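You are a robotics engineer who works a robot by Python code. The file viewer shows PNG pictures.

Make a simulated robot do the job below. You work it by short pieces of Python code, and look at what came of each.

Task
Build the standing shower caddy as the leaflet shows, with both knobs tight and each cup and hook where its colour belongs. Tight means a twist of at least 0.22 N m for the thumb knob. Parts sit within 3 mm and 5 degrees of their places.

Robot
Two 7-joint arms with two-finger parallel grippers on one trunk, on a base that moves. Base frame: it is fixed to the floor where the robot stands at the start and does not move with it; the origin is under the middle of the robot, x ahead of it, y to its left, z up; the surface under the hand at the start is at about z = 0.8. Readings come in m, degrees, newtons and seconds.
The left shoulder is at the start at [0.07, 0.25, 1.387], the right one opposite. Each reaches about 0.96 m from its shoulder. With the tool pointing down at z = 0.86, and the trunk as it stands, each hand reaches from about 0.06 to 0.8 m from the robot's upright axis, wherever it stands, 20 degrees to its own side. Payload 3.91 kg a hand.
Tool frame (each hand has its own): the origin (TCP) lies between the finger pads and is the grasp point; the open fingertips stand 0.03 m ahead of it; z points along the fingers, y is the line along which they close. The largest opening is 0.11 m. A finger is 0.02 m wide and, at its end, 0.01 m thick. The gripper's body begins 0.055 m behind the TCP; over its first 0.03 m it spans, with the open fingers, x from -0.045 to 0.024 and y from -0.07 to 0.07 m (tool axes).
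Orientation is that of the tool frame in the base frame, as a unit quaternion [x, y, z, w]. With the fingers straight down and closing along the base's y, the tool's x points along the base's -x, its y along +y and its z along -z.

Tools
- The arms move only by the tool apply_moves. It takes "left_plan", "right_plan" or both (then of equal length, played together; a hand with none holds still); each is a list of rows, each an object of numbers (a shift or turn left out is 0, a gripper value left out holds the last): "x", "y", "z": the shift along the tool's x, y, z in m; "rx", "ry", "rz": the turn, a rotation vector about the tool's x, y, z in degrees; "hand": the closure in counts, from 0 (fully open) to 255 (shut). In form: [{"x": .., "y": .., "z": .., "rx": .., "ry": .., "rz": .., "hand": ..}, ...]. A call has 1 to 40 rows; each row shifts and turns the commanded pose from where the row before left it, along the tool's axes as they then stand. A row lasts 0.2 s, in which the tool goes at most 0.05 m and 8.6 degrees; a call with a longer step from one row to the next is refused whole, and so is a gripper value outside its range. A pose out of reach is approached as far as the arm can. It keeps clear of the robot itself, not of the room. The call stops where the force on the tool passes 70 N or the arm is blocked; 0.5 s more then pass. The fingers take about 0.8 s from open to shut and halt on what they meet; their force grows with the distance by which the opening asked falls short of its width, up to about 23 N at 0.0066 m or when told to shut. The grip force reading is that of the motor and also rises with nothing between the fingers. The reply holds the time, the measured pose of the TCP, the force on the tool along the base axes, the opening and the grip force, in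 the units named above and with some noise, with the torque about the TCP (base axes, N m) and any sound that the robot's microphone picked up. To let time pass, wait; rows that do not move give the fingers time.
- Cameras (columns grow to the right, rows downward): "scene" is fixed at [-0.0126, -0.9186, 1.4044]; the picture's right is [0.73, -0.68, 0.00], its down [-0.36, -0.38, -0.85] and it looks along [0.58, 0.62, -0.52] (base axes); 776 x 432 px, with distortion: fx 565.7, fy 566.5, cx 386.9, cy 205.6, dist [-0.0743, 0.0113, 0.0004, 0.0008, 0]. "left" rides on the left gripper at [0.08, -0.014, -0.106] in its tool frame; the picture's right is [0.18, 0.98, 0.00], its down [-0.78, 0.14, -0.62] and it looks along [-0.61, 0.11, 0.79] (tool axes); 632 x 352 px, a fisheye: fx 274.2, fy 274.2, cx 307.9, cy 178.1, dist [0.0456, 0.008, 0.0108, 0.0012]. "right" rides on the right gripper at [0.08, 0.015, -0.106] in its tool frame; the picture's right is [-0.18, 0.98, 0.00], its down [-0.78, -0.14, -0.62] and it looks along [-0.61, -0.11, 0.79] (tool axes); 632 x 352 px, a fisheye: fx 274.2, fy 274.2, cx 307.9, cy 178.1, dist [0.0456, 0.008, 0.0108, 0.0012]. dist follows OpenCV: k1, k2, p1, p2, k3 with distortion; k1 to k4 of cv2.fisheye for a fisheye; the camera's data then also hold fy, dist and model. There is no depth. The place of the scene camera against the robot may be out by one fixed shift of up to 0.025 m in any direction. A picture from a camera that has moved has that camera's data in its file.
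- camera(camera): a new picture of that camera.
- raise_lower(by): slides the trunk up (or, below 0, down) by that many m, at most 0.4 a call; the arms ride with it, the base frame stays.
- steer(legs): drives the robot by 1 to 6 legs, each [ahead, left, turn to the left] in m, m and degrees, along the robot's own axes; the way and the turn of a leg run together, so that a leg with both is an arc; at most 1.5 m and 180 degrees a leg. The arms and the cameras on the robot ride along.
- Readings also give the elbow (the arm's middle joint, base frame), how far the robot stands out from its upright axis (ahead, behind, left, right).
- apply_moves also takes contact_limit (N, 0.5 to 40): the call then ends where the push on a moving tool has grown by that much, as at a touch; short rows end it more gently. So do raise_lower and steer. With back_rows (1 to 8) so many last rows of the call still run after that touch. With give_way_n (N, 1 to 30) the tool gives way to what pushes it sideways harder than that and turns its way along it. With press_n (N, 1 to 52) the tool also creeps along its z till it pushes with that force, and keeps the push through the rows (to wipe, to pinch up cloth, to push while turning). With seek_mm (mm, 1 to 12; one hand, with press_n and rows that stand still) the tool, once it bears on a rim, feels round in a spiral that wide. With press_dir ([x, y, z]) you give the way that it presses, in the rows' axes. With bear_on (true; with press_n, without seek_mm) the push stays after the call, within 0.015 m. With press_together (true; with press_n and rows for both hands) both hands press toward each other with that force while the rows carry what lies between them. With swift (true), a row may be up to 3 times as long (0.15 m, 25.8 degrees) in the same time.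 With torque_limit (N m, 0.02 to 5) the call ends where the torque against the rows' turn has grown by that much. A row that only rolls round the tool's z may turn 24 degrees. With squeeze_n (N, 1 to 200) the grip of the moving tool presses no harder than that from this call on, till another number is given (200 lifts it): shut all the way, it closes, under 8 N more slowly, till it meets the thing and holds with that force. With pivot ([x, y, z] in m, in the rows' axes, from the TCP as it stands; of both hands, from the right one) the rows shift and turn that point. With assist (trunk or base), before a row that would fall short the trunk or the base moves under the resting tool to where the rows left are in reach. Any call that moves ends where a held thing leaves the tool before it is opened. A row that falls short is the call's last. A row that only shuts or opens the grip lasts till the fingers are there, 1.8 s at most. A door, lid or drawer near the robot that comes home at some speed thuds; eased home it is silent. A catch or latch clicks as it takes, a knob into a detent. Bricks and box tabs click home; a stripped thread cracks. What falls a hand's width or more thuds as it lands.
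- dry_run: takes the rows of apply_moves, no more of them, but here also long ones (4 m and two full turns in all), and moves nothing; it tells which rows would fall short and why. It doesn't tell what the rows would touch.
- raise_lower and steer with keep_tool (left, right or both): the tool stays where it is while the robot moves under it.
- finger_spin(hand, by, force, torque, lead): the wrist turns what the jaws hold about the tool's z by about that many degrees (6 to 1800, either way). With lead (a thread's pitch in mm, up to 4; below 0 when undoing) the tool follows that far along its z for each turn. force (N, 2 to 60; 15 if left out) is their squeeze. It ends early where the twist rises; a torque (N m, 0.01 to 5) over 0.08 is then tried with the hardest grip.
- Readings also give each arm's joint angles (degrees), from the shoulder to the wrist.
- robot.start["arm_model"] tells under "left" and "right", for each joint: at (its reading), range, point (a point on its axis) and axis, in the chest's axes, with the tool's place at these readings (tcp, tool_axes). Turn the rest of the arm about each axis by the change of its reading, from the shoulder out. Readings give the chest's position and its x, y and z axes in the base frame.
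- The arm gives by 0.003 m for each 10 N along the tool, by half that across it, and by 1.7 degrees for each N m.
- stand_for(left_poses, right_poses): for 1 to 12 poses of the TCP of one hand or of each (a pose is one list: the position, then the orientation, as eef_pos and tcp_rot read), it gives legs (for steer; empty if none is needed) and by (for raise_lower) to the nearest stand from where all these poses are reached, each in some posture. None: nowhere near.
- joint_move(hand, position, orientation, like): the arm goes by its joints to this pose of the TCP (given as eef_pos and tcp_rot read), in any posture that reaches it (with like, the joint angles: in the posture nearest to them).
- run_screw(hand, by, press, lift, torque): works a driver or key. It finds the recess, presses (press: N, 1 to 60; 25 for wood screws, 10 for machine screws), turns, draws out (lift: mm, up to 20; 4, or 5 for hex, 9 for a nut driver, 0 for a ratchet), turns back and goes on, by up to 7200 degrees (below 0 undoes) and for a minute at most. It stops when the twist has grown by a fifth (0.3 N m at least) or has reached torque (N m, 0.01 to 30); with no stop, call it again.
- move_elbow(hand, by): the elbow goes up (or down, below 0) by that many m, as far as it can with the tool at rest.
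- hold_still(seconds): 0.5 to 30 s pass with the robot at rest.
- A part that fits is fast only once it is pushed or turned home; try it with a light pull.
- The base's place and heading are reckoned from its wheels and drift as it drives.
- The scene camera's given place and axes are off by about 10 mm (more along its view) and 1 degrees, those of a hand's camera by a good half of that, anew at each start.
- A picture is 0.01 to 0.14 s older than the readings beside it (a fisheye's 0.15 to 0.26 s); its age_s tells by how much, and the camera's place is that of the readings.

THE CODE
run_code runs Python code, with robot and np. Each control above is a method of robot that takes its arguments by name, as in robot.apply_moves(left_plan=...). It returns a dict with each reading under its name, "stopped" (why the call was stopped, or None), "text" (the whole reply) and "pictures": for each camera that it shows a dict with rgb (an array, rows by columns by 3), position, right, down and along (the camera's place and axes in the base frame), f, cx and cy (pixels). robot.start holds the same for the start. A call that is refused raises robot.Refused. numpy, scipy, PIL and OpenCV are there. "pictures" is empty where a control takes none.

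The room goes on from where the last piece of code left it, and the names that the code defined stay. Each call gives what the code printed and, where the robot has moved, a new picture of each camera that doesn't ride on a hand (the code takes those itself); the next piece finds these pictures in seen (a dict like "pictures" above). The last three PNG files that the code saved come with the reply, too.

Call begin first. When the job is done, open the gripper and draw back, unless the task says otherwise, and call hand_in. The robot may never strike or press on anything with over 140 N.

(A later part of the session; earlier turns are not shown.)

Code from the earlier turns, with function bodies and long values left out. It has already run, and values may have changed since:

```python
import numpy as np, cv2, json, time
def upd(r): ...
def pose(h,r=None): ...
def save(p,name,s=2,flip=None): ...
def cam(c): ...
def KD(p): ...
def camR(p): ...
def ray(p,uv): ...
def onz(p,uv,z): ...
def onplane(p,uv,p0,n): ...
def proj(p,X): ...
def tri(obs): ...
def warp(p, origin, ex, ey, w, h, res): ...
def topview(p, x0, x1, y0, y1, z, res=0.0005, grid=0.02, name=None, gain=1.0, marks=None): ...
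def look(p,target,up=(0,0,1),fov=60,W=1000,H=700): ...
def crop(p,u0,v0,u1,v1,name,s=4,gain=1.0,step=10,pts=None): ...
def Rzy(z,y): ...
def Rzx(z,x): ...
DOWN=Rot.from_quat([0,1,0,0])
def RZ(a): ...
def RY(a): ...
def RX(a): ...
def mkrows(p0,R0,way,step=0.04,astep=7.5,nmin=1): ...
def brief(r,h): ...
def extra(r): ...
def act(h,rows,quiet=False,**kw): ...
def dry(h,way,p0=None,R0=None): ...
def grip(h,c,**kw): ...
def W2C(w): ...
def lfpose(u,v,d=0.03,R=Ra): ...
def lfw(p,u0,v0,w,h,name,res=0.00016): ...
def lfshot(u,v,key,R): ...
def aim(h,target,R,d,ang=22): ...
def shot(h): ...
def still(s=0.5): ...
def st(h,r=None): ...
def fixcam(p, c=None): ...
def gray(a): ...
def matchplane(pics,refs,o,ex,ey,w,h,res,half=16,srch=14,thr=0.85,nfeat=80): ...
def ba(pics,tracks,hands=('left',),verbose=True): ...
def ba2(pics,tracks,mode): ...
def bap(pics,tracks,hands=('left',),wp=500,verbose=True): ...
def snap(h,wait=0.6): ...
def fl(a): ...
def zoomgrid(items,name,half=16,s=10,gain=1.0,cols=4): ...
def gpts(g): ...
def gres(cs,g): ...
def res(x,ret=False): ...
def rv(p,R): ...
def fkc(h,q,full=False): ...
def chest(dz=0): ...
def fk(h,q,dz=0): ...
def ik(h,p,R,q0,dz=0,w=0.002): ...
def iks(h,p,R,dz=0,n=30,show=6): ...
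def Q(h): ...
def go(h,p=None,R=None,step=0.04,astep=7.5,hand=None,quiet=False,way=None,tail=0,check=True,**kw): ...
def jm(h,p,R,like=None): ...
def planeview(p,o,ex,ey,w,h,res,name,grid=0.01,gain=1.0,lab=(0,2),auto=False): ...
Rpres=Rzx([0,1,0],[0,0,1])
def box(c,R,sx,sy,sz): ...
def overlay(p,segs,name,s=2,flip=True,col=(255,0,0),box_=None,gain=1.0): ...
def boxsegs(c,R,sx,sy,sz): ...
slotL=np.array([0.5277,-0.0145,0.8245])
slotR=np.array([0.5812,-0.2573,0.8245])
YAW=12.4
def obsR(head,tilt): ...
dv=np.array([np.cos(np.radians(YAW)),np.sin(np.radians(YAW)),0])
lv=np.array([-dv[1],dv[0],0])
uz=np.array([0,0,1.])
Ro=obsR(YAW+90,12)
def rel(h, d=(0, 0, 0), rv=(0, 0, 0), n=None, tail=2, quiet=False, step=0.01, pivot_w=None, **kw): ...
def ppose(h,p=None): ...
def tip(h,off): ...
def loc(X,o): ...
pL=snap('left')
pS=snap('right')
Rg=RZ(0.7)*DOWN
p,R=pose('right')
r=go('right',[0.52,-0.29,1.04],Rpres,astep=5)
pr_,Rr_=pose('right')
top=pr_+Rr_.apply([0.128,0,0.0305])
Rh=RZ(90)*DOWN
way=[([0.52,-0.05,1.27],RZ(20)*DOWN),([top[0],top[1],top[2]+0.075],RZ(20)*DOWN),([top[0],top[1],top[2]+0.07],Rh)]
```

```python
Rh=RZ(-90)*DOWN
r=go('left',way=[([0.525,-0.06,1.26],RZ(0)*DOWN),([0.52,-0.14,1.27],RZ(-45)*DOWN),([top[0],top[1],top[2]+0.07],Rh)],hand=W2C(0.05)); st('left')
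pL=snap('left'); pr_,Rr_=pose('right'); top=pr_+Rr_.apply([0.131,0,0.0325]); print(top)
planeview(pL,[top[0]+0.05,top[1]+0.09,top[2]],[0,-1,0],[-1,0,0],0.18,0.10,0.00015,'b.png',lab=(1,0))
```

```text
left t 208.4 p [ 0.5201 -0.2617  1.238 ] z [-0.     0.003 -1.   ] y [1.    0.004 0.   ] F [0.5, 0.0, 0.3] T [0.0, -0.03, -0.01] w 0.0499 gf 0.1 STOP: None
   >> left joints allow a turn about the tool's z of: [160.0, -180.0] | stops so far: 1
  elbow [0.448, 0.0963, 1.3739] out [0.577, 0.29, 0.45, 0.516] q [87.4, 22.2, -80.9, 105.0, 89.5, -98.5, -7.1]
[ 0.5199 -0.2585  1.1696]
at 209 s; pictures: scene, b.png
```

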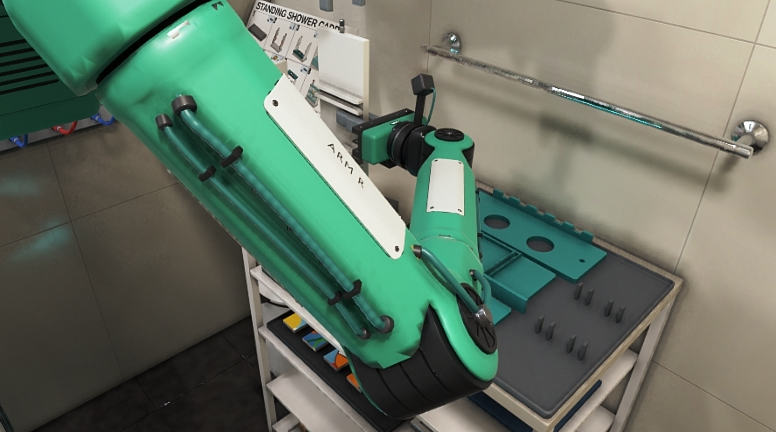

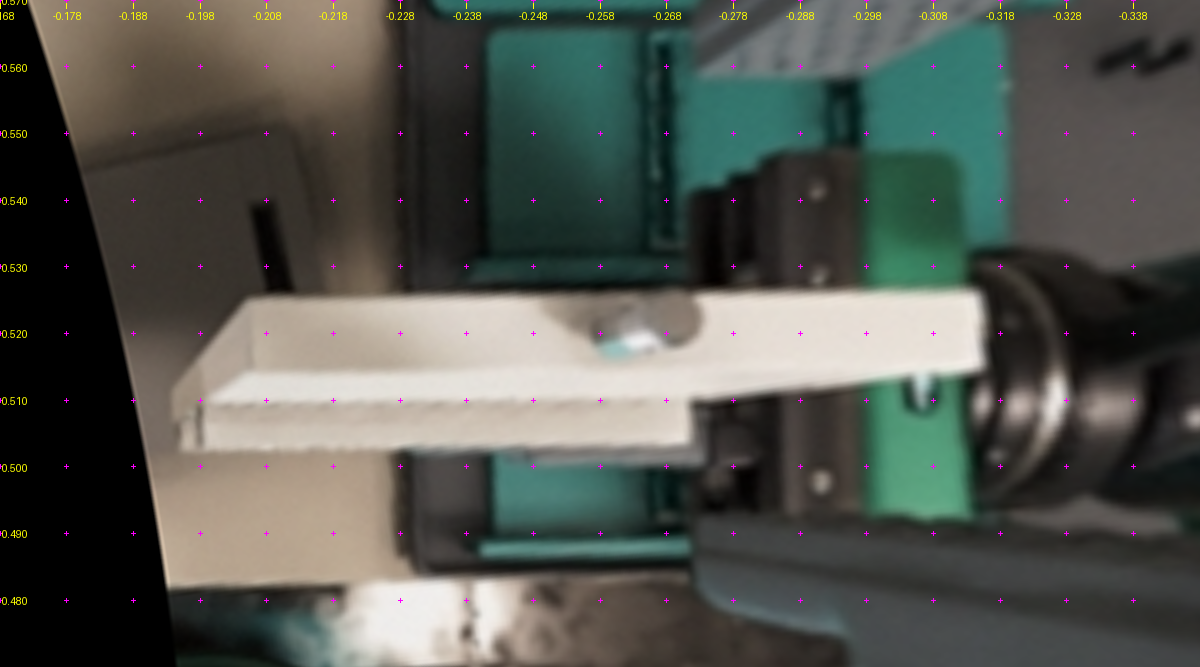

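```python
r=go('left',[0.5202,-0.2606,1.146],Rh,step=0.02,contact_limit=5,hand=W2C(0.035))
assert not r['stopped']
r=grip('left',255); brief(r,'right'); assert 0.009<r['left_width']<0.014
r=grip('right',W2C(0.05))
p,R=pose('right'); r=go('right',p+[0,-0.12,0],R,step=0.025)
RL=RZ(YAW-180)*DOWN
r=go('left',slotR+[0,0,0.27],RL,step=0.025,astep=5); st('left')
r=go('left',slotR+[0,0,0.233],RL,step=0.01,tail=2)
Ro=obsR(YAW+90,25)
r=go('right',way=[(slotR-lv*0.14+uz*0.14,Ro),(slotR-lv*0.07+uz*0.065,Ro)],hand=0,step=0.025); st('right')
pS=snap('right'); save(pS,'a.png',2)
planeview(pS,slotR-lv*0.0063-dv*0.07+uz*0.07,dv,-uz,0.14,0.09,0.0001,'b.png',lab=None,auto=True)
pL=snap('left',0); save(pL,'c.png',2)
```

```text
left t 213.2 p [ 0.5189 -0.2596  1.1455] z [-0.003  0.003 -1.   ] y [ 1.    -0.006 -0.003] F [0.5, 0.8, -0.9] T [0.02, 0.03, 0.01] w 0.0351 gf 0.1 STOP: None
   >> left joints allow a turn about the tool's z of: [160.0, -180.0] | stops so far: 1
left t 214.4 p [ 0.5199 -0.2598  1.1456] z [ 0.001 -0.001 -1.   ] y [ 1.    -0.001  0.001] F [0.4, 0.5, 0.5] T [-0.01, -0.04, 0.13] w 0.012 gf 22.6 STOP: None
   >> left joints allow a turn about the tool's z of: [160.0, -180.0] | stops so far: 1
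right t 214.4 p [ 0.5201 -0.291   1.0386] z [-0.003  1.    -0.001] y [ 1.     0.003 -0.001] F [0.4, -0.2, -2.2] T [-0.06, -0.01, -0.14] w 0.0122 gf 22.6 STOP: None
right t 215.4 p [ 0.52   -0.2915  1.0387] z [-0.004  1.     0.   ] y [1.    0.004 0.   ] F [-0.8, 0.1, -0.1] T [-0.01, 0.02, 0.02] w 0.0497 gf 0.1 STOP: None
   >> right joints allow a turn about the tool's z of: [100.0, -270.0] | stops so far: 1
right t 217.2 p [ 0.5209 -0.4106  1.0396] z [-0.004  1.     0.   ] y [1.    0.004 0.   ] F [-0.6, 0.2, 0.2] T [0.01, 0.02, -0.03] w 0.0497 gf 0.0 STOP: None
   >> right joints allow a turn about the tool's z of: [100.0, -270.0] | stops so far: 1
left t 221.4 p [ 0.5821 -0.2574  1.096 ] z [-0.004 -0.004 -1.   ] y [ 0.215 -0.977  0.004] F [-0.6, -0.1, 0.2] T [0.04, 0.0, -0.03] w 0.012 gf 23.3 STOP: None
   >> left joints allow a turn about the tool's z of: [70.0, -270.0] | stops so far: 1
  elbow [0.4452, 0.0876, 1.3245] out [0.685, 0.29, 0.439, 0.576] q [80.1, 20.8, -91.4, 92.4, 80.5, -85.2, -95.3]
left t 222.7 p [ 0.5814 -0.2593  1.057 ] z [ 0.004  0.002 -1.   ] y [ 0.215 -0.977 -0.002] F [-0.7, -0.3, 0.6] T [-0.01, -0.01, -0.02] w 0.012 gf 23.4 STOP: None
   >> left joints allow a turn about the tool's z of: [70.0, -290.0] | stops so far: 1
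right t 225.8 p [ 0.5939 -0.3277  0.8881] z [-0.199  0.884 -0.423] y [ 0.976  0.218 -0.003] F [-0.7, -0.2, 0.0] T [0.0, 0.03, 0.0] w 0.11 gf 0.1 STOP: None
   >> right joints allow a turn about the tool's z of: [100.0, -250.0] | stops so far: 1
  elbow [0.3212, -0.6536, 1.0997] out [0.684, 0.29, 0.437, 0.457] q [39.3, 20.0, -57.6, 56.5, 114.8, -67.5, 80.1]
at 226 s; pictures: scene, a.png, b.png, c.png
```

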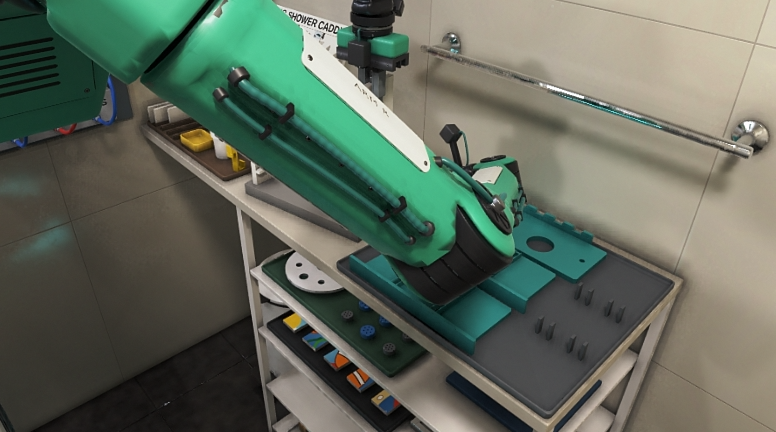

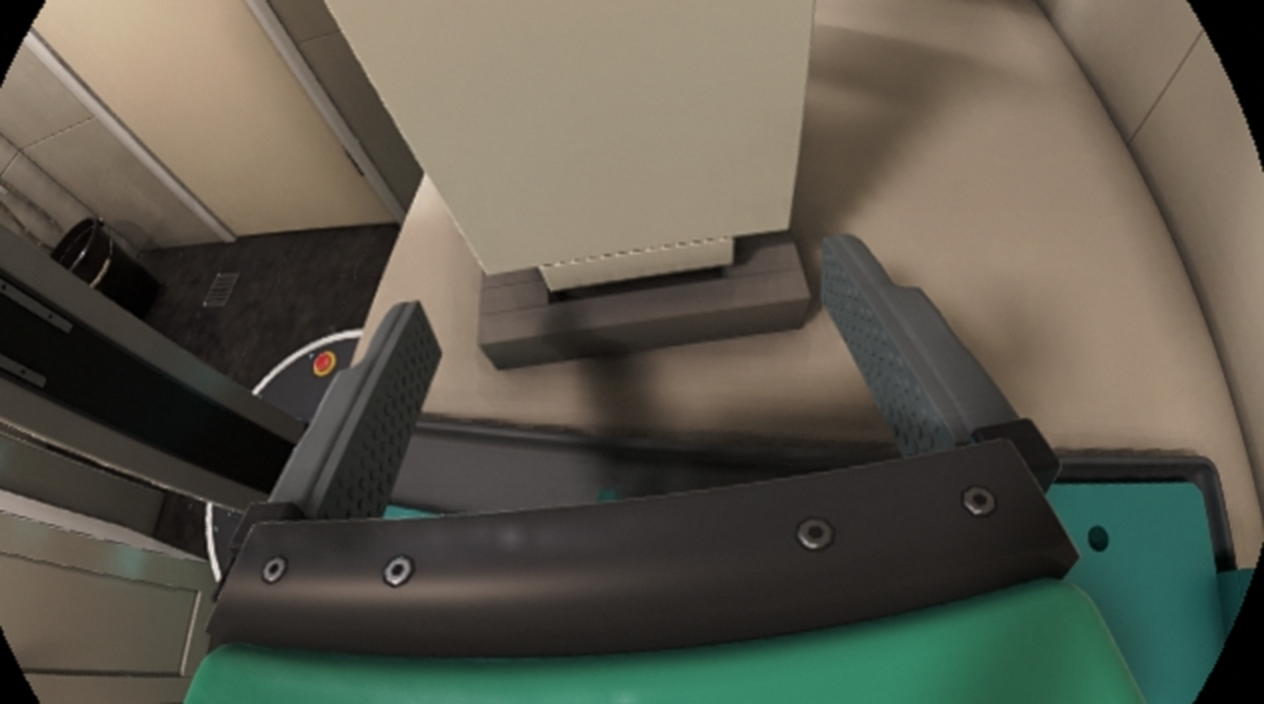

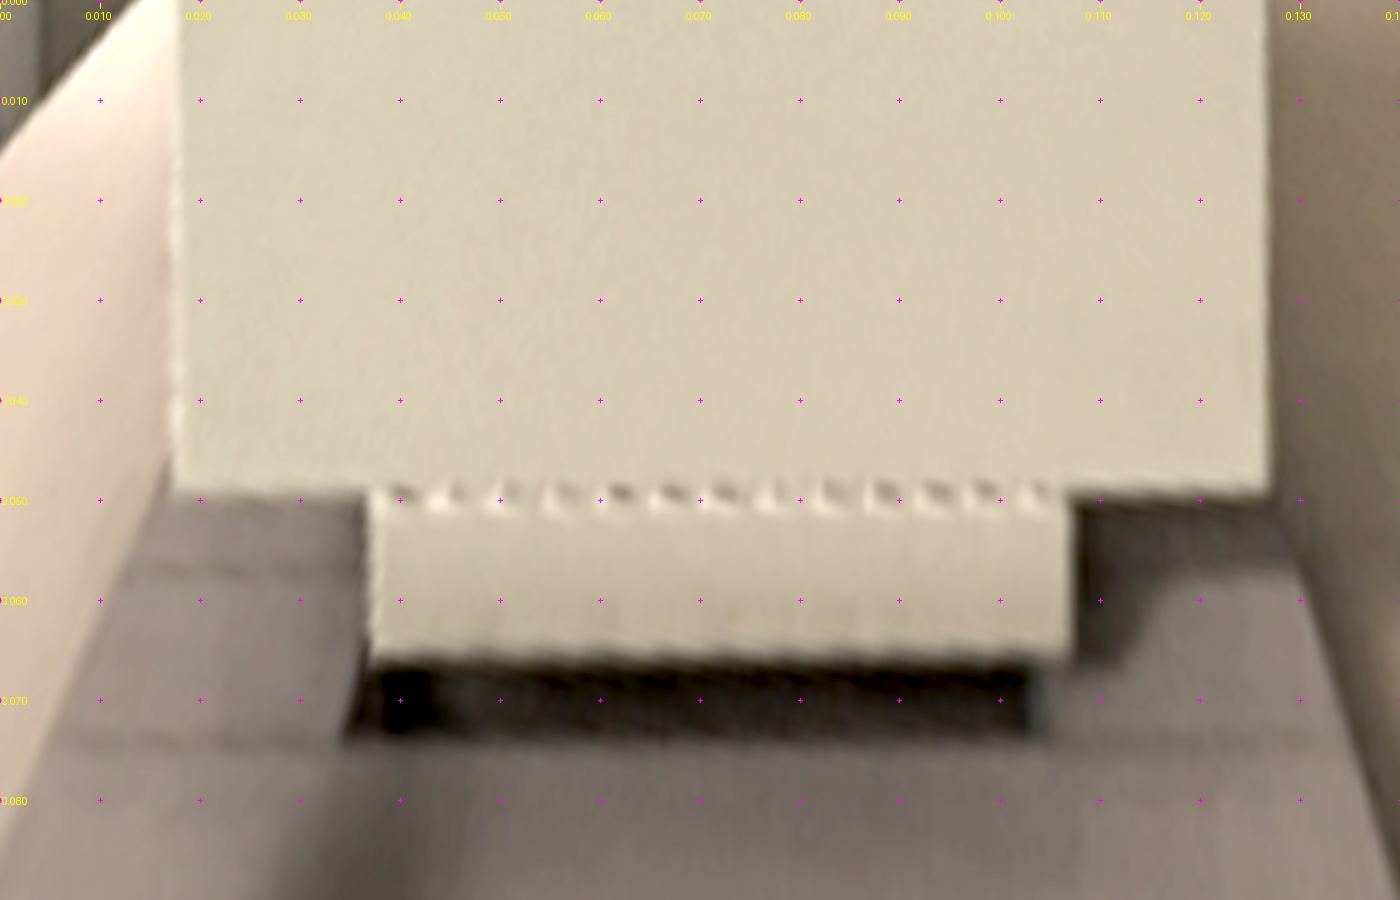

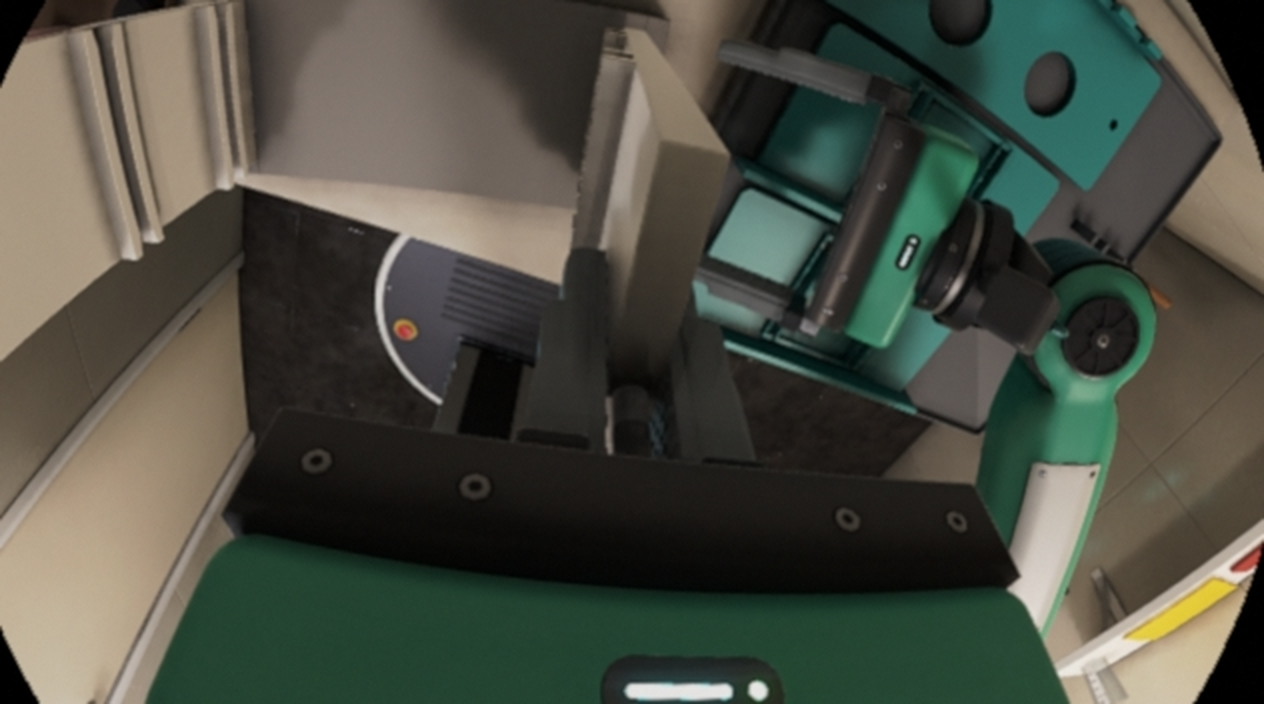

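```python
r=rel('left',-dv*0.0024-uz*0.004,n=3)
pS=snap('right')
a=planeview(pS,slotR-lv*0.0063-dv*0.05+uz*0.03,dv,-uz,0.10,0.05,0.0001,'a.png',lab=None,auto=True)
print(loc(tip('left',[0,0,0.224]),slotR))
Rf=obsR(YAW+14,25); hz=Rf.apply([0,0,1]); hz[2]=0; hz/=np.linalg.norm(hz)
r=go('right',way=[(slotR-lv*0.14+uz*0.10,Ro),(slotR-lv*0.13-dv*0.13+uz*0.10,obsR(YAW+50,25)),(slotR-hz*0.115+uz*0.06,Rf)],step=0.025); st('right')
pF=snap('right'); save(pF,'b.png',2)
planeview(pF,slotR+lv*0.04-dv*0.035+uz*0.06,-lv,-uz,0.08,0.10,0.0001,'c.png',lab=None,auto=True)
print(loc(tip('left',[0,0,0.224]),slotR))
```

```text
left t 227.5 p [ 0.5791 -0.2569  1.0533] z [ 0.004  0.002 -1.   ] y [ 0.215 -0.977 -0.002] F [0.0, -0.8, 0.2] T [0.0, 0.02, 0.04] w 0.0119 gf 23.6 STOP: None
   >> left joints allow a turn about the tool's z of: [70.0, -290.0] | stops so far: 1
[-0.9533 -0.603   4.5701]
right t 231.8 p [ 0.4779 -0.3089  0.8849] z [ 0.812  0.4   -0.425] y [ 0.442 -0.897 -0.001] F [0.2, 0.1, -0.2] T [0.02, 0.02, 0.04] w 0.11 gf 0.1 STOP: None
   >> right joints allow a turn about the tool's z of: [10.0, -360.0] | stops so far: 1
  elbow [-0.0318, -0.4891, 1.0012] out [0.682, 0.29, 0.438, 0.315] q [-17.7, -5.5, -17.6, 103.1, 13.5, -24.8, 153.5]
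[-0.9518  0.6424  5.2328]
at 232 s; pictures: scene, a.png, b.png, c.png
```

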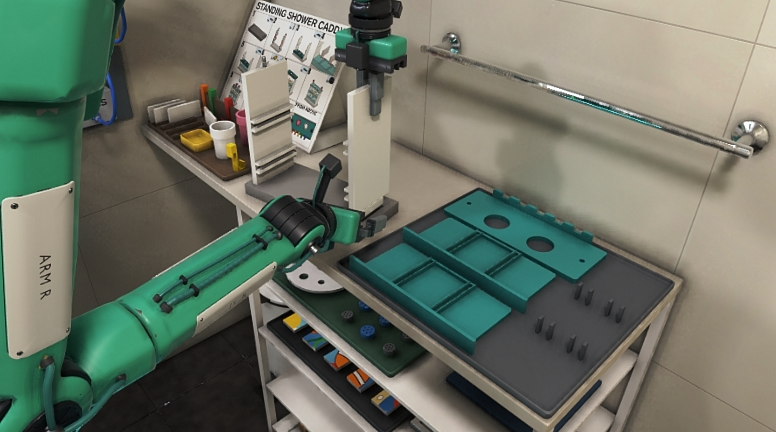

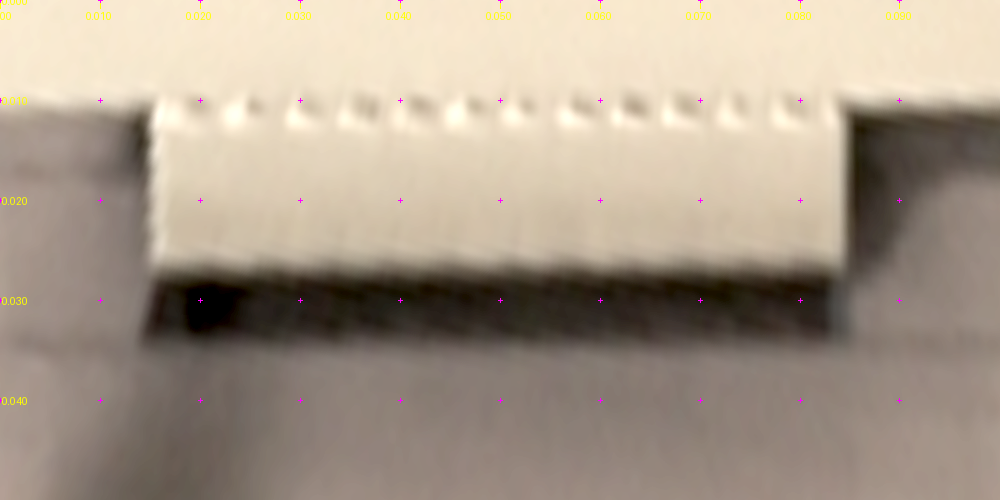

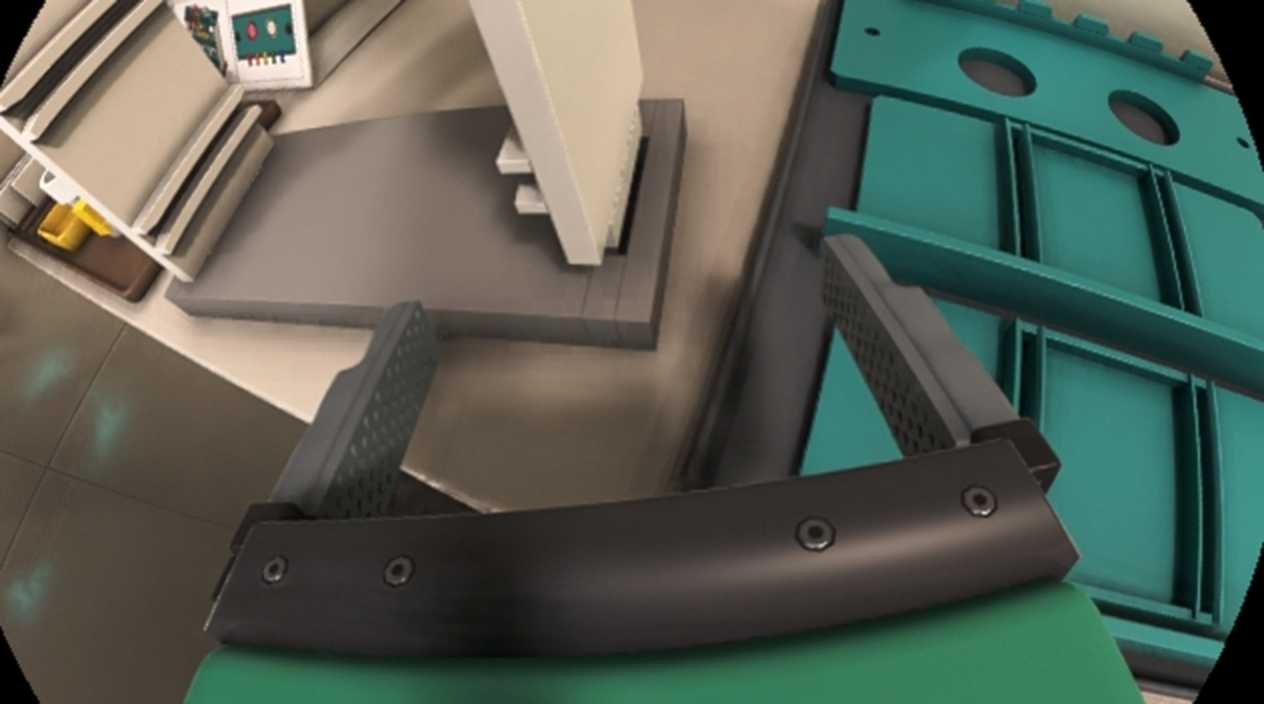

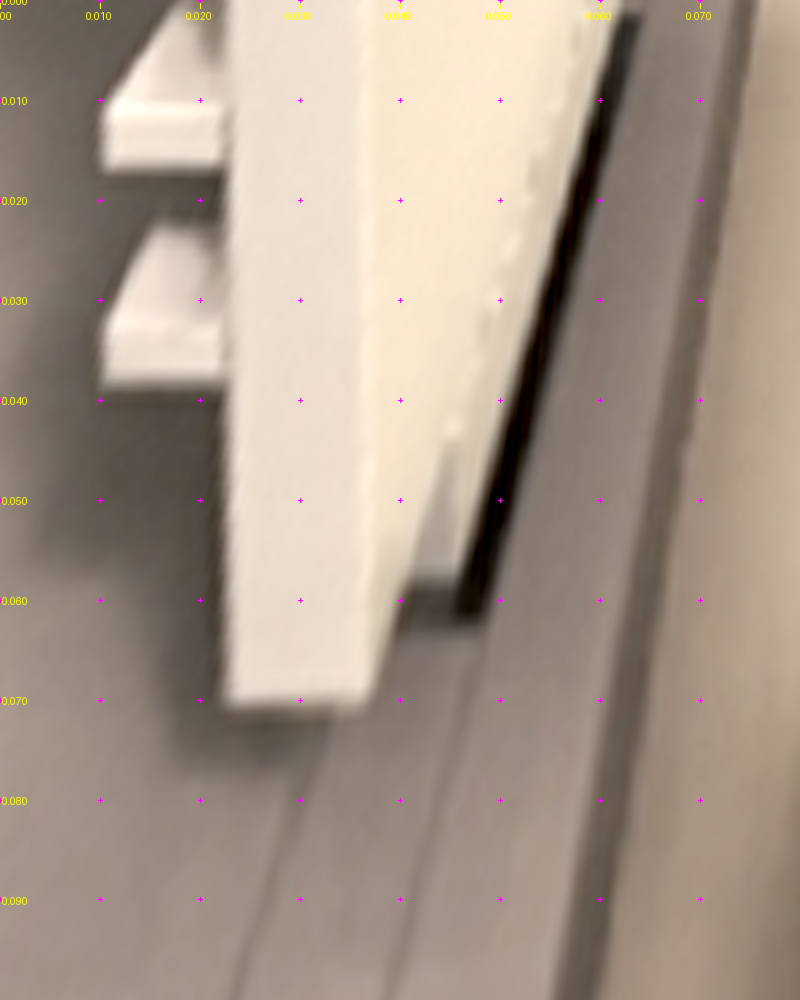

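```python
r=rel('left',-lv*0.0028-uz*0.002,n=3)
pF=snap('right')
planeview(pF,slotR+lv*0.04-dv*0.035+uz*0.06,-lv,-uz,0.08,0.10,0.0001,'c.png',lab=None,auto=True)
print(loc(tip('left',[0,0,0.224]),slotR))
```

```text
left t 234.1 p [ 0.5811 -0.2598  1.0523] z [ 0.002  0.002 -1.   ] y [ 0.215 -0.977 -0.002] F [-0.8, -0.1, 0.6] T [-0.02, -0.04, 0.01] w 0.0119 gf 22.8 STOP: None
   >> left joints allow a turn about the tool's z of: [70.0, -290.0] | stops so far: 1
[-1.2896 -1.5856  1.8529]
at 235 s; pictures: scene, c.png
```

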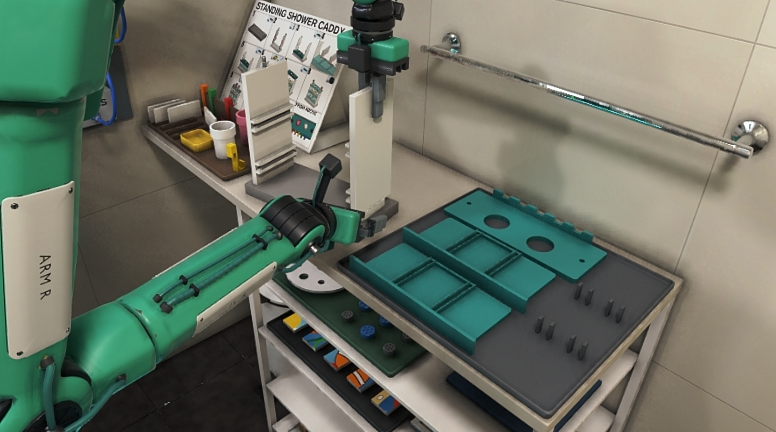

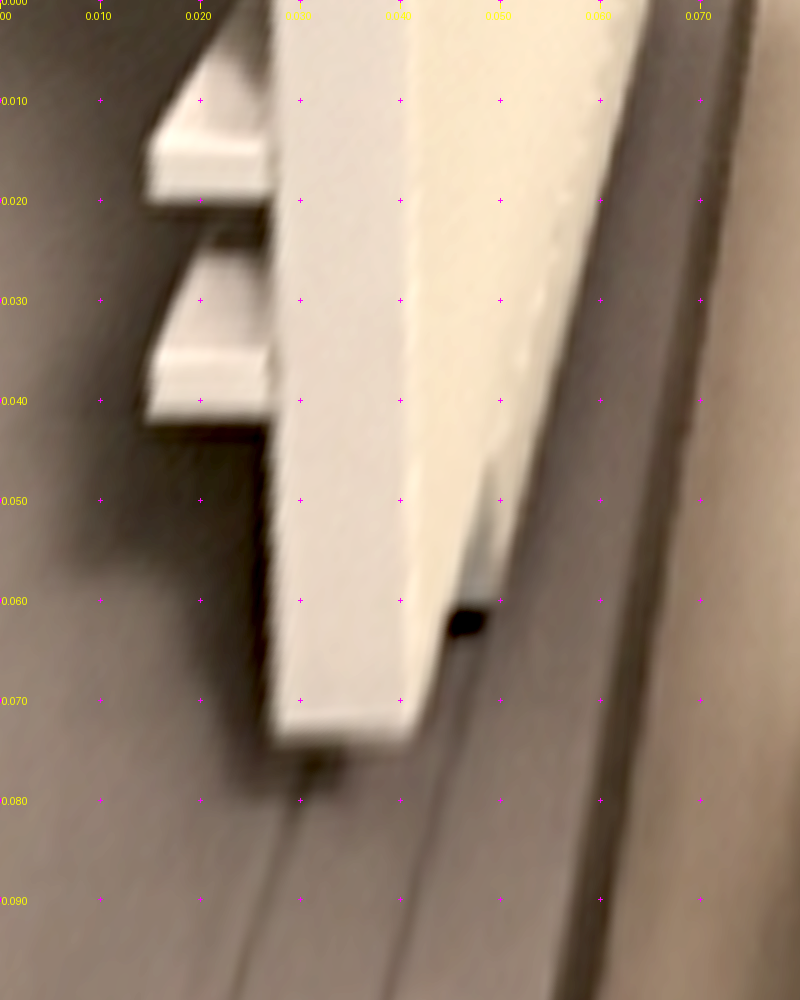

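```python
r=rel('left',lv*0.0006,n=1,quiet=True)
pF=snap('right',0)
planeview(pF,slotR+lv*0.04-dv*0.035+uz*0.06,-lv,-uz,0.08,0.10,0.0001,'b.png',lab=None,auto=True)
r=rel('left',-uz*0.010,n=8,tail=0,contact_limit=3)
r=still(0.6); brief(r,'left')
print(loc(tip('left',[0,0,0.224]),slotR))
pF=snap('right',0)
planeview(pF,slotR+lv*0.04-dv*0.035+uz*0.06,-lv,-uz,0.08,0.10,0.0001,'c.png',lab=None,auto=True)
```

```text
left t 237.5 p [ 0.5808 -0.2606  1.0424] z [-0.001  0.006 -1.   ] y [ 0.213 -0.977 -0.006] F [-0.5, 0.8, -0.3] T [0.19, 0.08, -0.05] w 0.0119 gf 23.0 STOP: None
   >> left joints allow a turn about the tool's z of: [70.0, -290.0] | stops so far: 1
left t 238.1 p [ 0.5808 -0.2607  1.0423] z [-0.001  0.006 -1.   ] y [ 0.213 -0.977 -0.006] F [-0.2, 0.3, -0.2] T [0.11, 0.1, -0.01] w 0.0119 gf 23.4 STOP: None
[-1.0537 -1.0988 -6.3831]
at 238 s; pictures: scene, b.png, c.png
```

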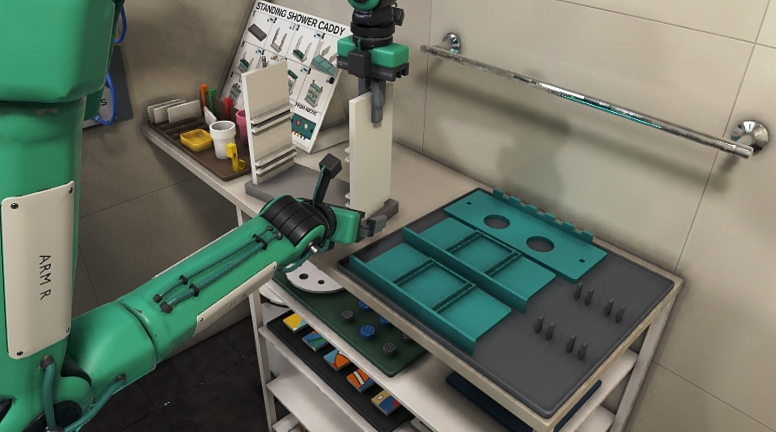

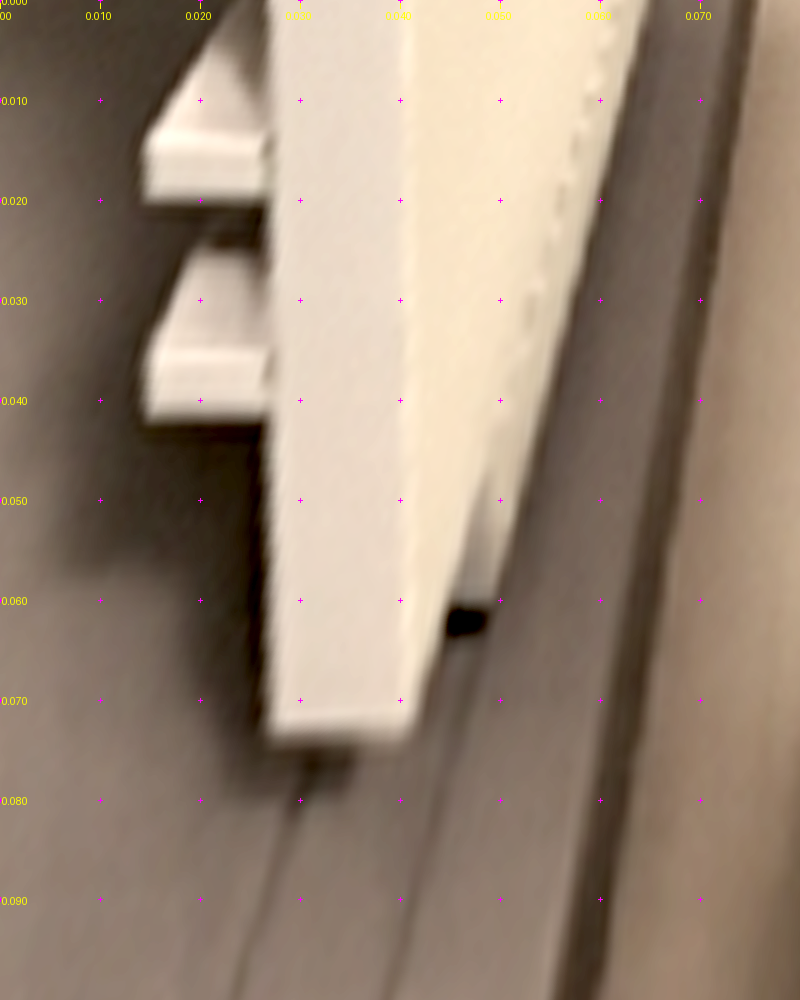

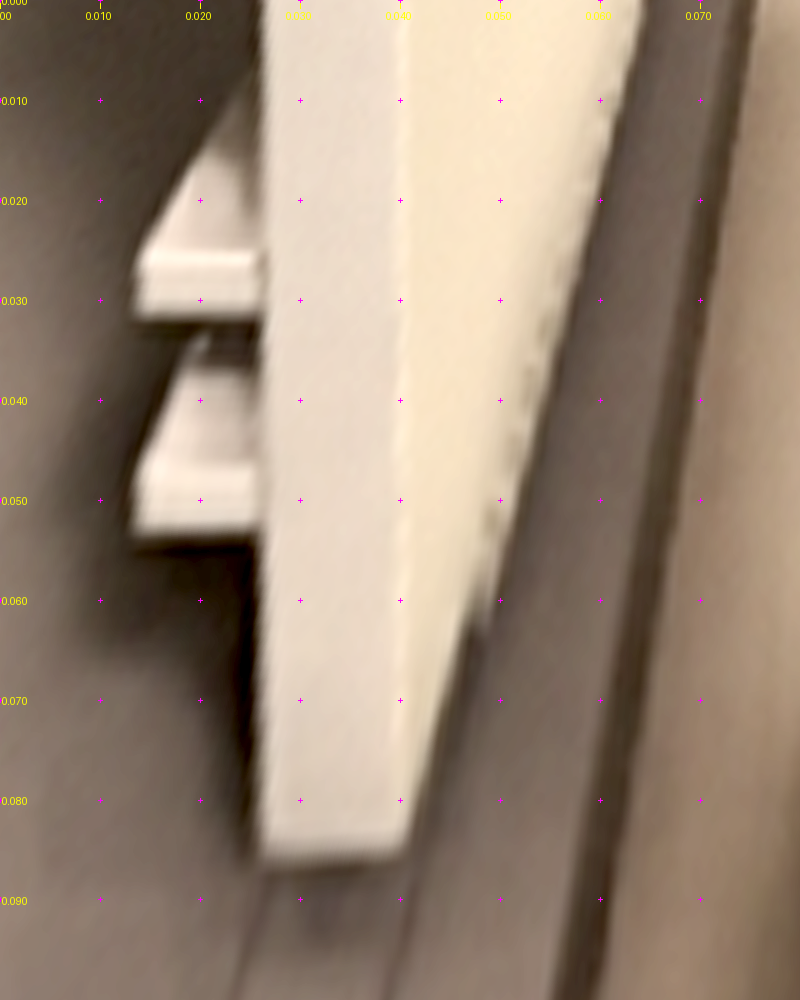

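```python
r=rel('left',lv*0.0008+dv*0.0004-uz*0.019,n=14,tail=0,contact_limit=20)
r=still(0.6); brief(r,'left')
if r['left_wrist_force'][2]<12:
    r=rel('left',-uz*0.006,n=6,tail=2); 
print(loc(tip('left',[0,0,0.224]),slotR))
fz=r['left_wrist_force'][2]
r=rel('left',uz*max(0,fz-3)*0.00042,n=3)
r=grip('left',W2C(0.04))
r=rel('left',uz*0.11,step=0.025)
pF=snap('right'); save(pF,'a.png',2)
planeview(pF,slotR+lv*0.04-dv*0.055+uz*0.06,-lv,-uz,0.08,0.10,0.0001,'c.png',lab=None,auto=True)
```

```text
left t 241.6 p [ 0.579  -0.259   1.0341] z [ 0.002  0.002 -1.   ] y [ 0.213 -0.977 -0.002] F [1.3, 0.9, 2.1] T [0.02, 0.03, 0.03] w 0.0119 gf 22.8 STOP: stopped in row 14 (left hand): the force on the tool changed by as much as was asked; the commanded pose now lies on the row's line, as far along as the tool got
   >> left joints allow a turn about the tool's z of: [70.0, -290.0] | stops so far: 1 | stopped in row 14 (left hand): the force on the tool changed by as much as was asked; the commanded pose now lies on the row's line, as far along as the tool got
left t 242.2 p [ 0.5799 -0.2597  1.0343] z [ 0.006  0.003 -1.   ] y [ 0.215 -0.977 -0.001] F [2.2, 0.8, 3.5] T [0.01, 0.01, 0.03] w 0.0119 gf 23.0 STOP: None
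left t 243.9 p [ 0.5799 -0.2603  1.0345] z [ 0.001  0.006 -1.   ] y [ 0.215 -0.977 -0.006] F [2.3, 1.1, 15.5] T [0.16, 0.26, -0.04] w 0.0119 gf 23.0 STOP: None
   >> left joints allow a turn about the tool's z of: [70.0, -290.0] | stops so far: 1
[ -1.0824  -2.1921 -15.8325]
left t 245.0 p [ 0.5797 -0.2602  1.0345] z [ 0.002  0.004 -1.   ] y [ 0.215 -0.977 -0.004] F [1.2, 0.5, 3.6] T [0.06, 0.1, -0.05] w 0.0119 gf 22.8 STOP: None
   >> left joints allow a turn about the tool's z of: [70.0, -290.0] | stops so far: 1
left t 247.2 p [ 0.5807 -0.2606  1.0339] z [ 0.002  0.    -1.   ] y [ 0.215 -0.977  0.   ] F [-0.6, 0.3, 0.2] T [0.01, 0.01, -0.05] w 0.04 gf 0.1 STOP: None
   >> left joints allow a turn about the tool's z of: [70.0, -290.0] | stops so far: 1
left t 248.8 p [ 0.5804 -0.259   1.1411] z [ 0.002 -0.002 -1.   ] y [ 0.215 -0.977  0.002] F [0.6, -0.1, -0.6] T [0.01, 0.01, 0.01] w 0.04 gf 0.0 STOP: None
   >> left joints allow a turn about the tool's z of: [70.0, -270.0] | stops so far: 1
at 249 s; pictures: scene, a.png, c.png
```

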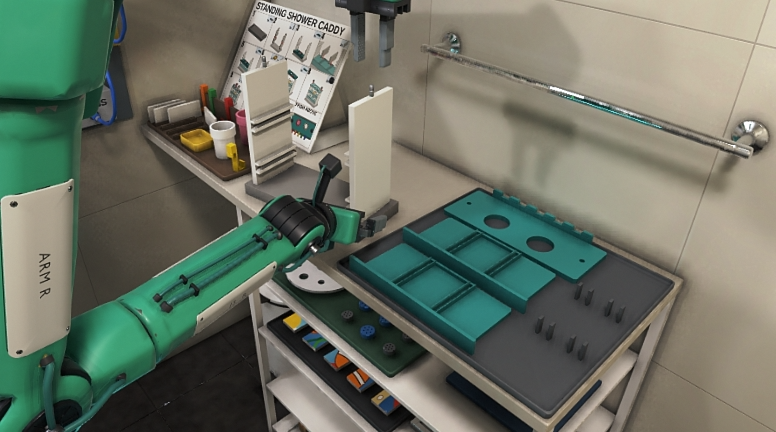

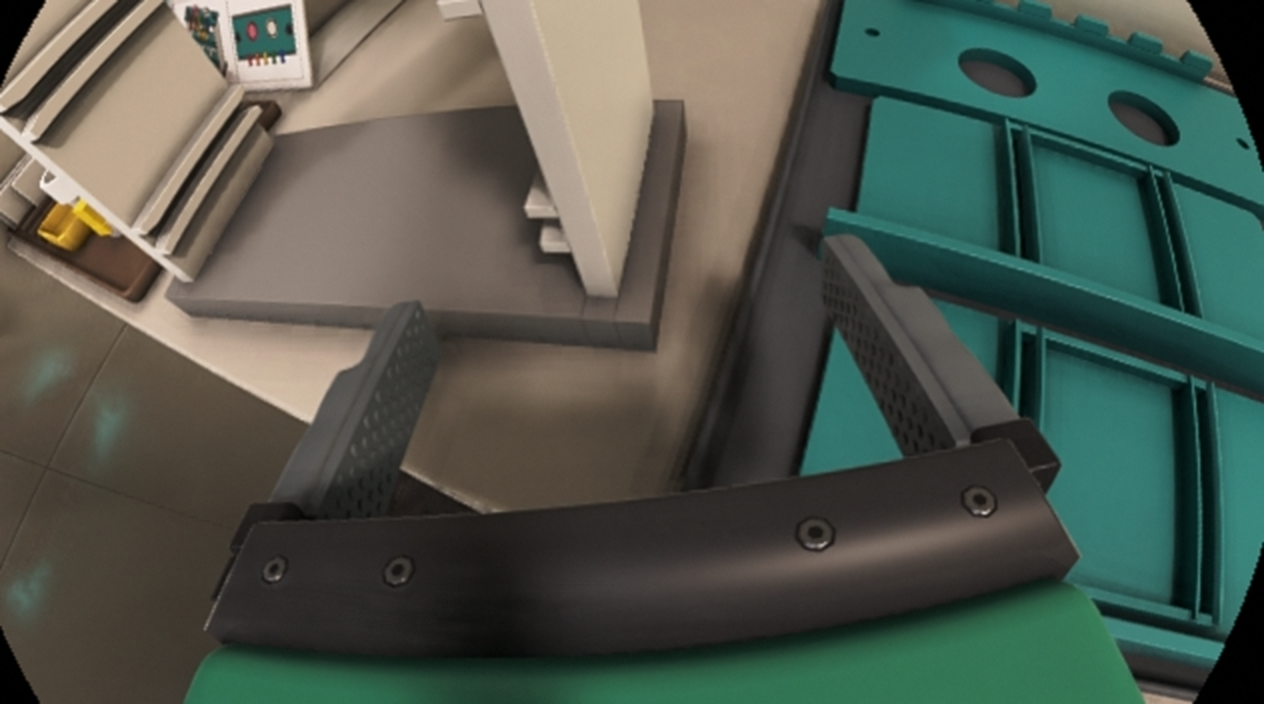

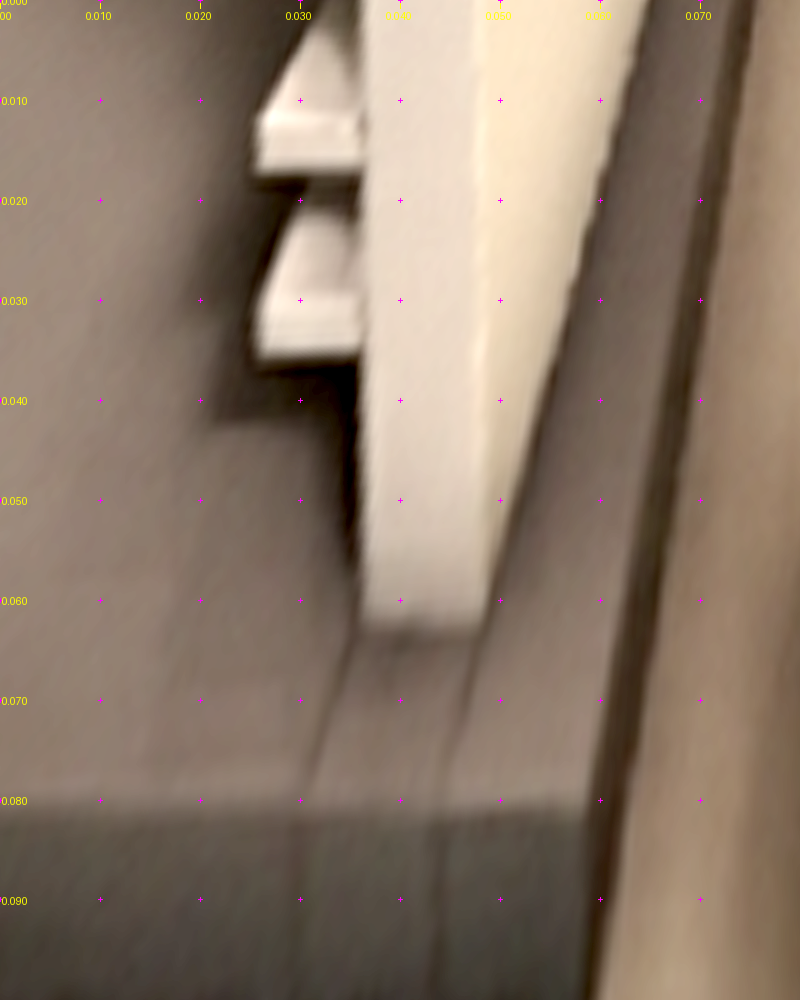

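```python
r=go('left',way=[([0.57,-0.24,1.18],RL),([0.56,-0.05,1.18],RZ(-60)*DOWN),([0.58,0.14,1.15],DOWN)],astep=8); st('left')
r=go('right',way=[([0.45,-0.36,0.93],Rf),([0.48,-0.48,1.02],obsR(YAW+14,45))]); st('right')
pA=snap('right'); save(pA,'a.png',2)
way=[([0.50,-0.50,1.04],RZ(-120)*DOWN),([0.52,-0.47,1.0],RZ(-90)*DOWN)]
dry('right',way)
iks('right',[0.47,-0.47,0.85],RZ(-90)*DOWN);print();iks('right',[0.47,-0.47,0.85],RZ(90)*DOWN); print()
iks('right',[0.39,-0.17,0.90],RZ(-90+YAW)*DOWN);print();iks('right',[0.39,-0.17,0.90],RZ(90+YAW)*DOWN)
```

```text
left t 254.6 p [0.5785 0.1405 1.1507] z [ 0.004  0.002 -1.   ] y [-0.002  1.     0.002] F [1.3, 0.3, -0.1] T [-0.01, -0.03, 0.04] w 0.04 gf 0.0 STOP: None
   >> left joints allow a turn about the tool's z of: [200.0, -140.0] | stops so far: 1
  elbow [0.2526, 0.3232, 1.3558] out [0.631, 0.29, 0.682, 0.312] q [78.8, 65.3, -82.3, 98.4, 84.6, -88.0, 33.1]
right t 256.3 p [ 0.4775 -0.4807  1.0192] z [ 0.636  0.317 -0.703] y [ 0.447 -0.895  0.001] F [0.2, -0.2, 0.1] T [0.01, 0.02, 0.0] w 0.11 gf 0.0 STOP: None
   >> right joints allow a turn about the tool's z of: [10.0, -360.0] | stops so far: 1
  elbow [0.0219, -0.5078, 0.987] out [0.632, 0.29, 0.681, 0.312] q [-9.4, -3.3, 3.4, 129.3, 19.6, -79.7, 152.0]
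every row is in reach
margin 41 [  61.   39. -106.   98. -121.   62.  -19.] elbow [ 0.348 -0.767  1.224]
margin 40 [  61.   38. -107.   98. -120.   61.  -19.] elbow [ 0.349 -0.767  1.226]
margin 36 [  45.   40.  -85.   98. -128.   73.  -27.] elbow [ 0.296 -0.773  1.163]
margin 31 [  36.   38.  -72.   98. -133.   78.  -32.] elbow [ 0.264 -0.766  1.127]
margin 30 [  35.   38.  -70.   98. -134.   79.  -33.] elbow [ 0.259 -0.764  1.121]
margin 28 [  32.   37.  -66.   98. -136.   81.  -35.] elbow [ 0.248 -0.759  1.11 ]

margin 40 [ 41.  39. -79.  98.  50. -75. -30.] elbow [ 0.281 -0.771  1.146]
margin 33 [ 31.  37. -65.  98.  44. -82. -36.] elbow [ 0.247 -0.758  1.108]
margin 26 [ 21.  31. -50.  98.  36. -89. -44.] elbow [ 0.205 -0.728  1.065]
margin 23 [ 17.  28. -43.  98.  32. -92. -48.] elbow [ 0.187 -0.709  1.047]
margin 20 [ 12.  22. -34.  98.  25. -95. -55.] elbow [ 0.161 -0.674  1.023]
margin 18 [  19.   30.  -47.   98. -146.   90.  134.] elbow [ 0.195 -0.718  1.055]

margin 27 [  48.    4.  -91.   91. -132.   88.  -14.] elbow [ 0.366 -0.539  1.119]
margin 27 [  49.    4.  -91.   91. -131.   87.  -14.] elbow [ 0.368 -0.539  1.121]
margin 25 [  45.    4.  -87.   91. -135.   90.  -16.] elbow [ 0.351 -0.538  1.104]
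margin 24 [  63.    1. -108.   91. -118.   74.   -4.] elbow [ 0.422 -0.522  1.2  ]
margin 24 [  44.    4.  -86.   91. -136.   91.  -17.] elbow [ 0.344 -0.538  1.097]
margin 22 [  68.   -1. -113.   91. -114.   69.   -2.] elbow [ 0.436 -0.51   1.231]

margin 27 [ 50.   4. -93.  91.  50. -86. -13.] elbow [ 0.373 -0.538  1.127]
margin 25 [  60.    2. -104.   91.   59.  -78.   -6.] elbow [ 0.41  -0.529  1.179]
margin 14 [  29.    0.  -69.   91.   27. -101.  -31.] elbow [ 0.265 -0.515  1.038]
margin 13 [  30.    1.  -71.   91. -151.  100.  151.] elbow [ 0.275 -0.519  1.043]
margin 10 [  20.   -4.  -59.   91.   16. -105.  -41.] elbow [ 0.213 -0.487  1.016]
margin 9 [  15.   -7.  -53.   91.    8. -106.  -47.] elbow [ 0.183 -0.466  1.008]
at 257 s; pictures: scene, a.png
```

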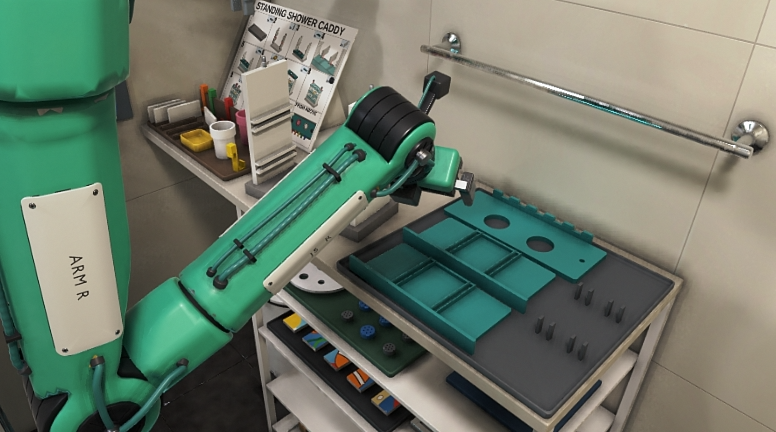

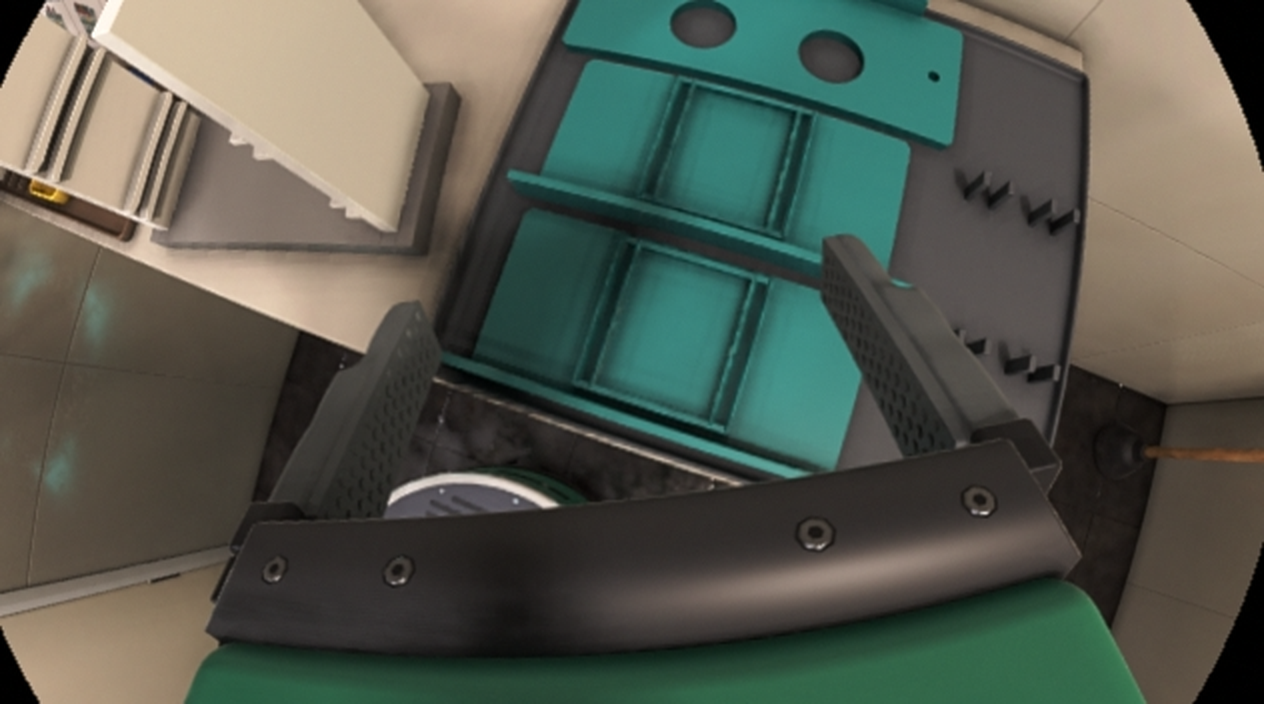

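```python
r=upd(robot.move_elbow(hand='left',by=-0.17)); st('left'); extra(r)
r=go('right',way=[([0.50,-0.52,1.04],RZ(-120)*DOWN),([0.52,-0.55,1.02],RZ(-60)*DOWN),([0.49,-0.50,0.98],DOWN)],astep=8); st('right')
pB=snap('right')
r=upd(robot.move_elbow(hand='right',by=0.15)); st('right'); extra(r)
r=go('right',[0.48,-0.52,0.95],RZ(90)*DOWN,astep=8); st('right')
pC=snap('right')
save(pB,'a.png',2,flip=True); save(pC,'b.png',2,flip=True)
```

```text
elbow [0.259, 0.2683, 1.1983] out [0.632, 0.29, 0.637, 0.311] q [41.0, 50.0, -25.6, 98.3, 61.7, -113.8, 25.2]
   >> stops so far: 1
right t 264.2 p [ 0.493  -0.5018  0.9804] z [-0.006 -0.004 -1.   ] y [ 0.006  1.    -0.004] F [0.3, 0.7, 0.0] T [-0.02, -0.01, -0.03] w 0.11 gf 0.0 STOP: None
   >> right joints allow a turn about the tool's z of: [140.0, -240.0] | stops so far: 1
  elbow [0.2681, -0.8001, 1.162] out [0.632, 0.29, 0.636, 0.597] q [39.8, 43.9, -60.4, 110.4, 55.2, -93.5, 56.2]
  elbow [0.3472, -0.8118, 1.3121] out [0.632, 0.29, 0.636, 0.606] q [76.0, 46.8, -107.2, 110.2, 70.4, -68.6, 68.9]
   >> stops so far: 1
right t 269.3 p [ 0.4793 -0.5207  0.9507] z [-0.004  0.007 -1.   ] y [-1.    -0.01   0.004] F [-0.2, 0.9, 0.5] T [0.04, -0.04, 0.01] w 0.11 gf 0.0 STOP: None
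   >> right joints allow a turn about the tool's z of: [200.0, -160.0] | stops so far: 1
  elbow [0.3505, -0.8139, 1.3344] out [0.632, 0.29, 0.636, 0.613] q [81.0, 47.0, -118.3, 110.3, 70.1, -59.9, -20.5]
at 270 s; pictures: scene, a.png, b.png
```

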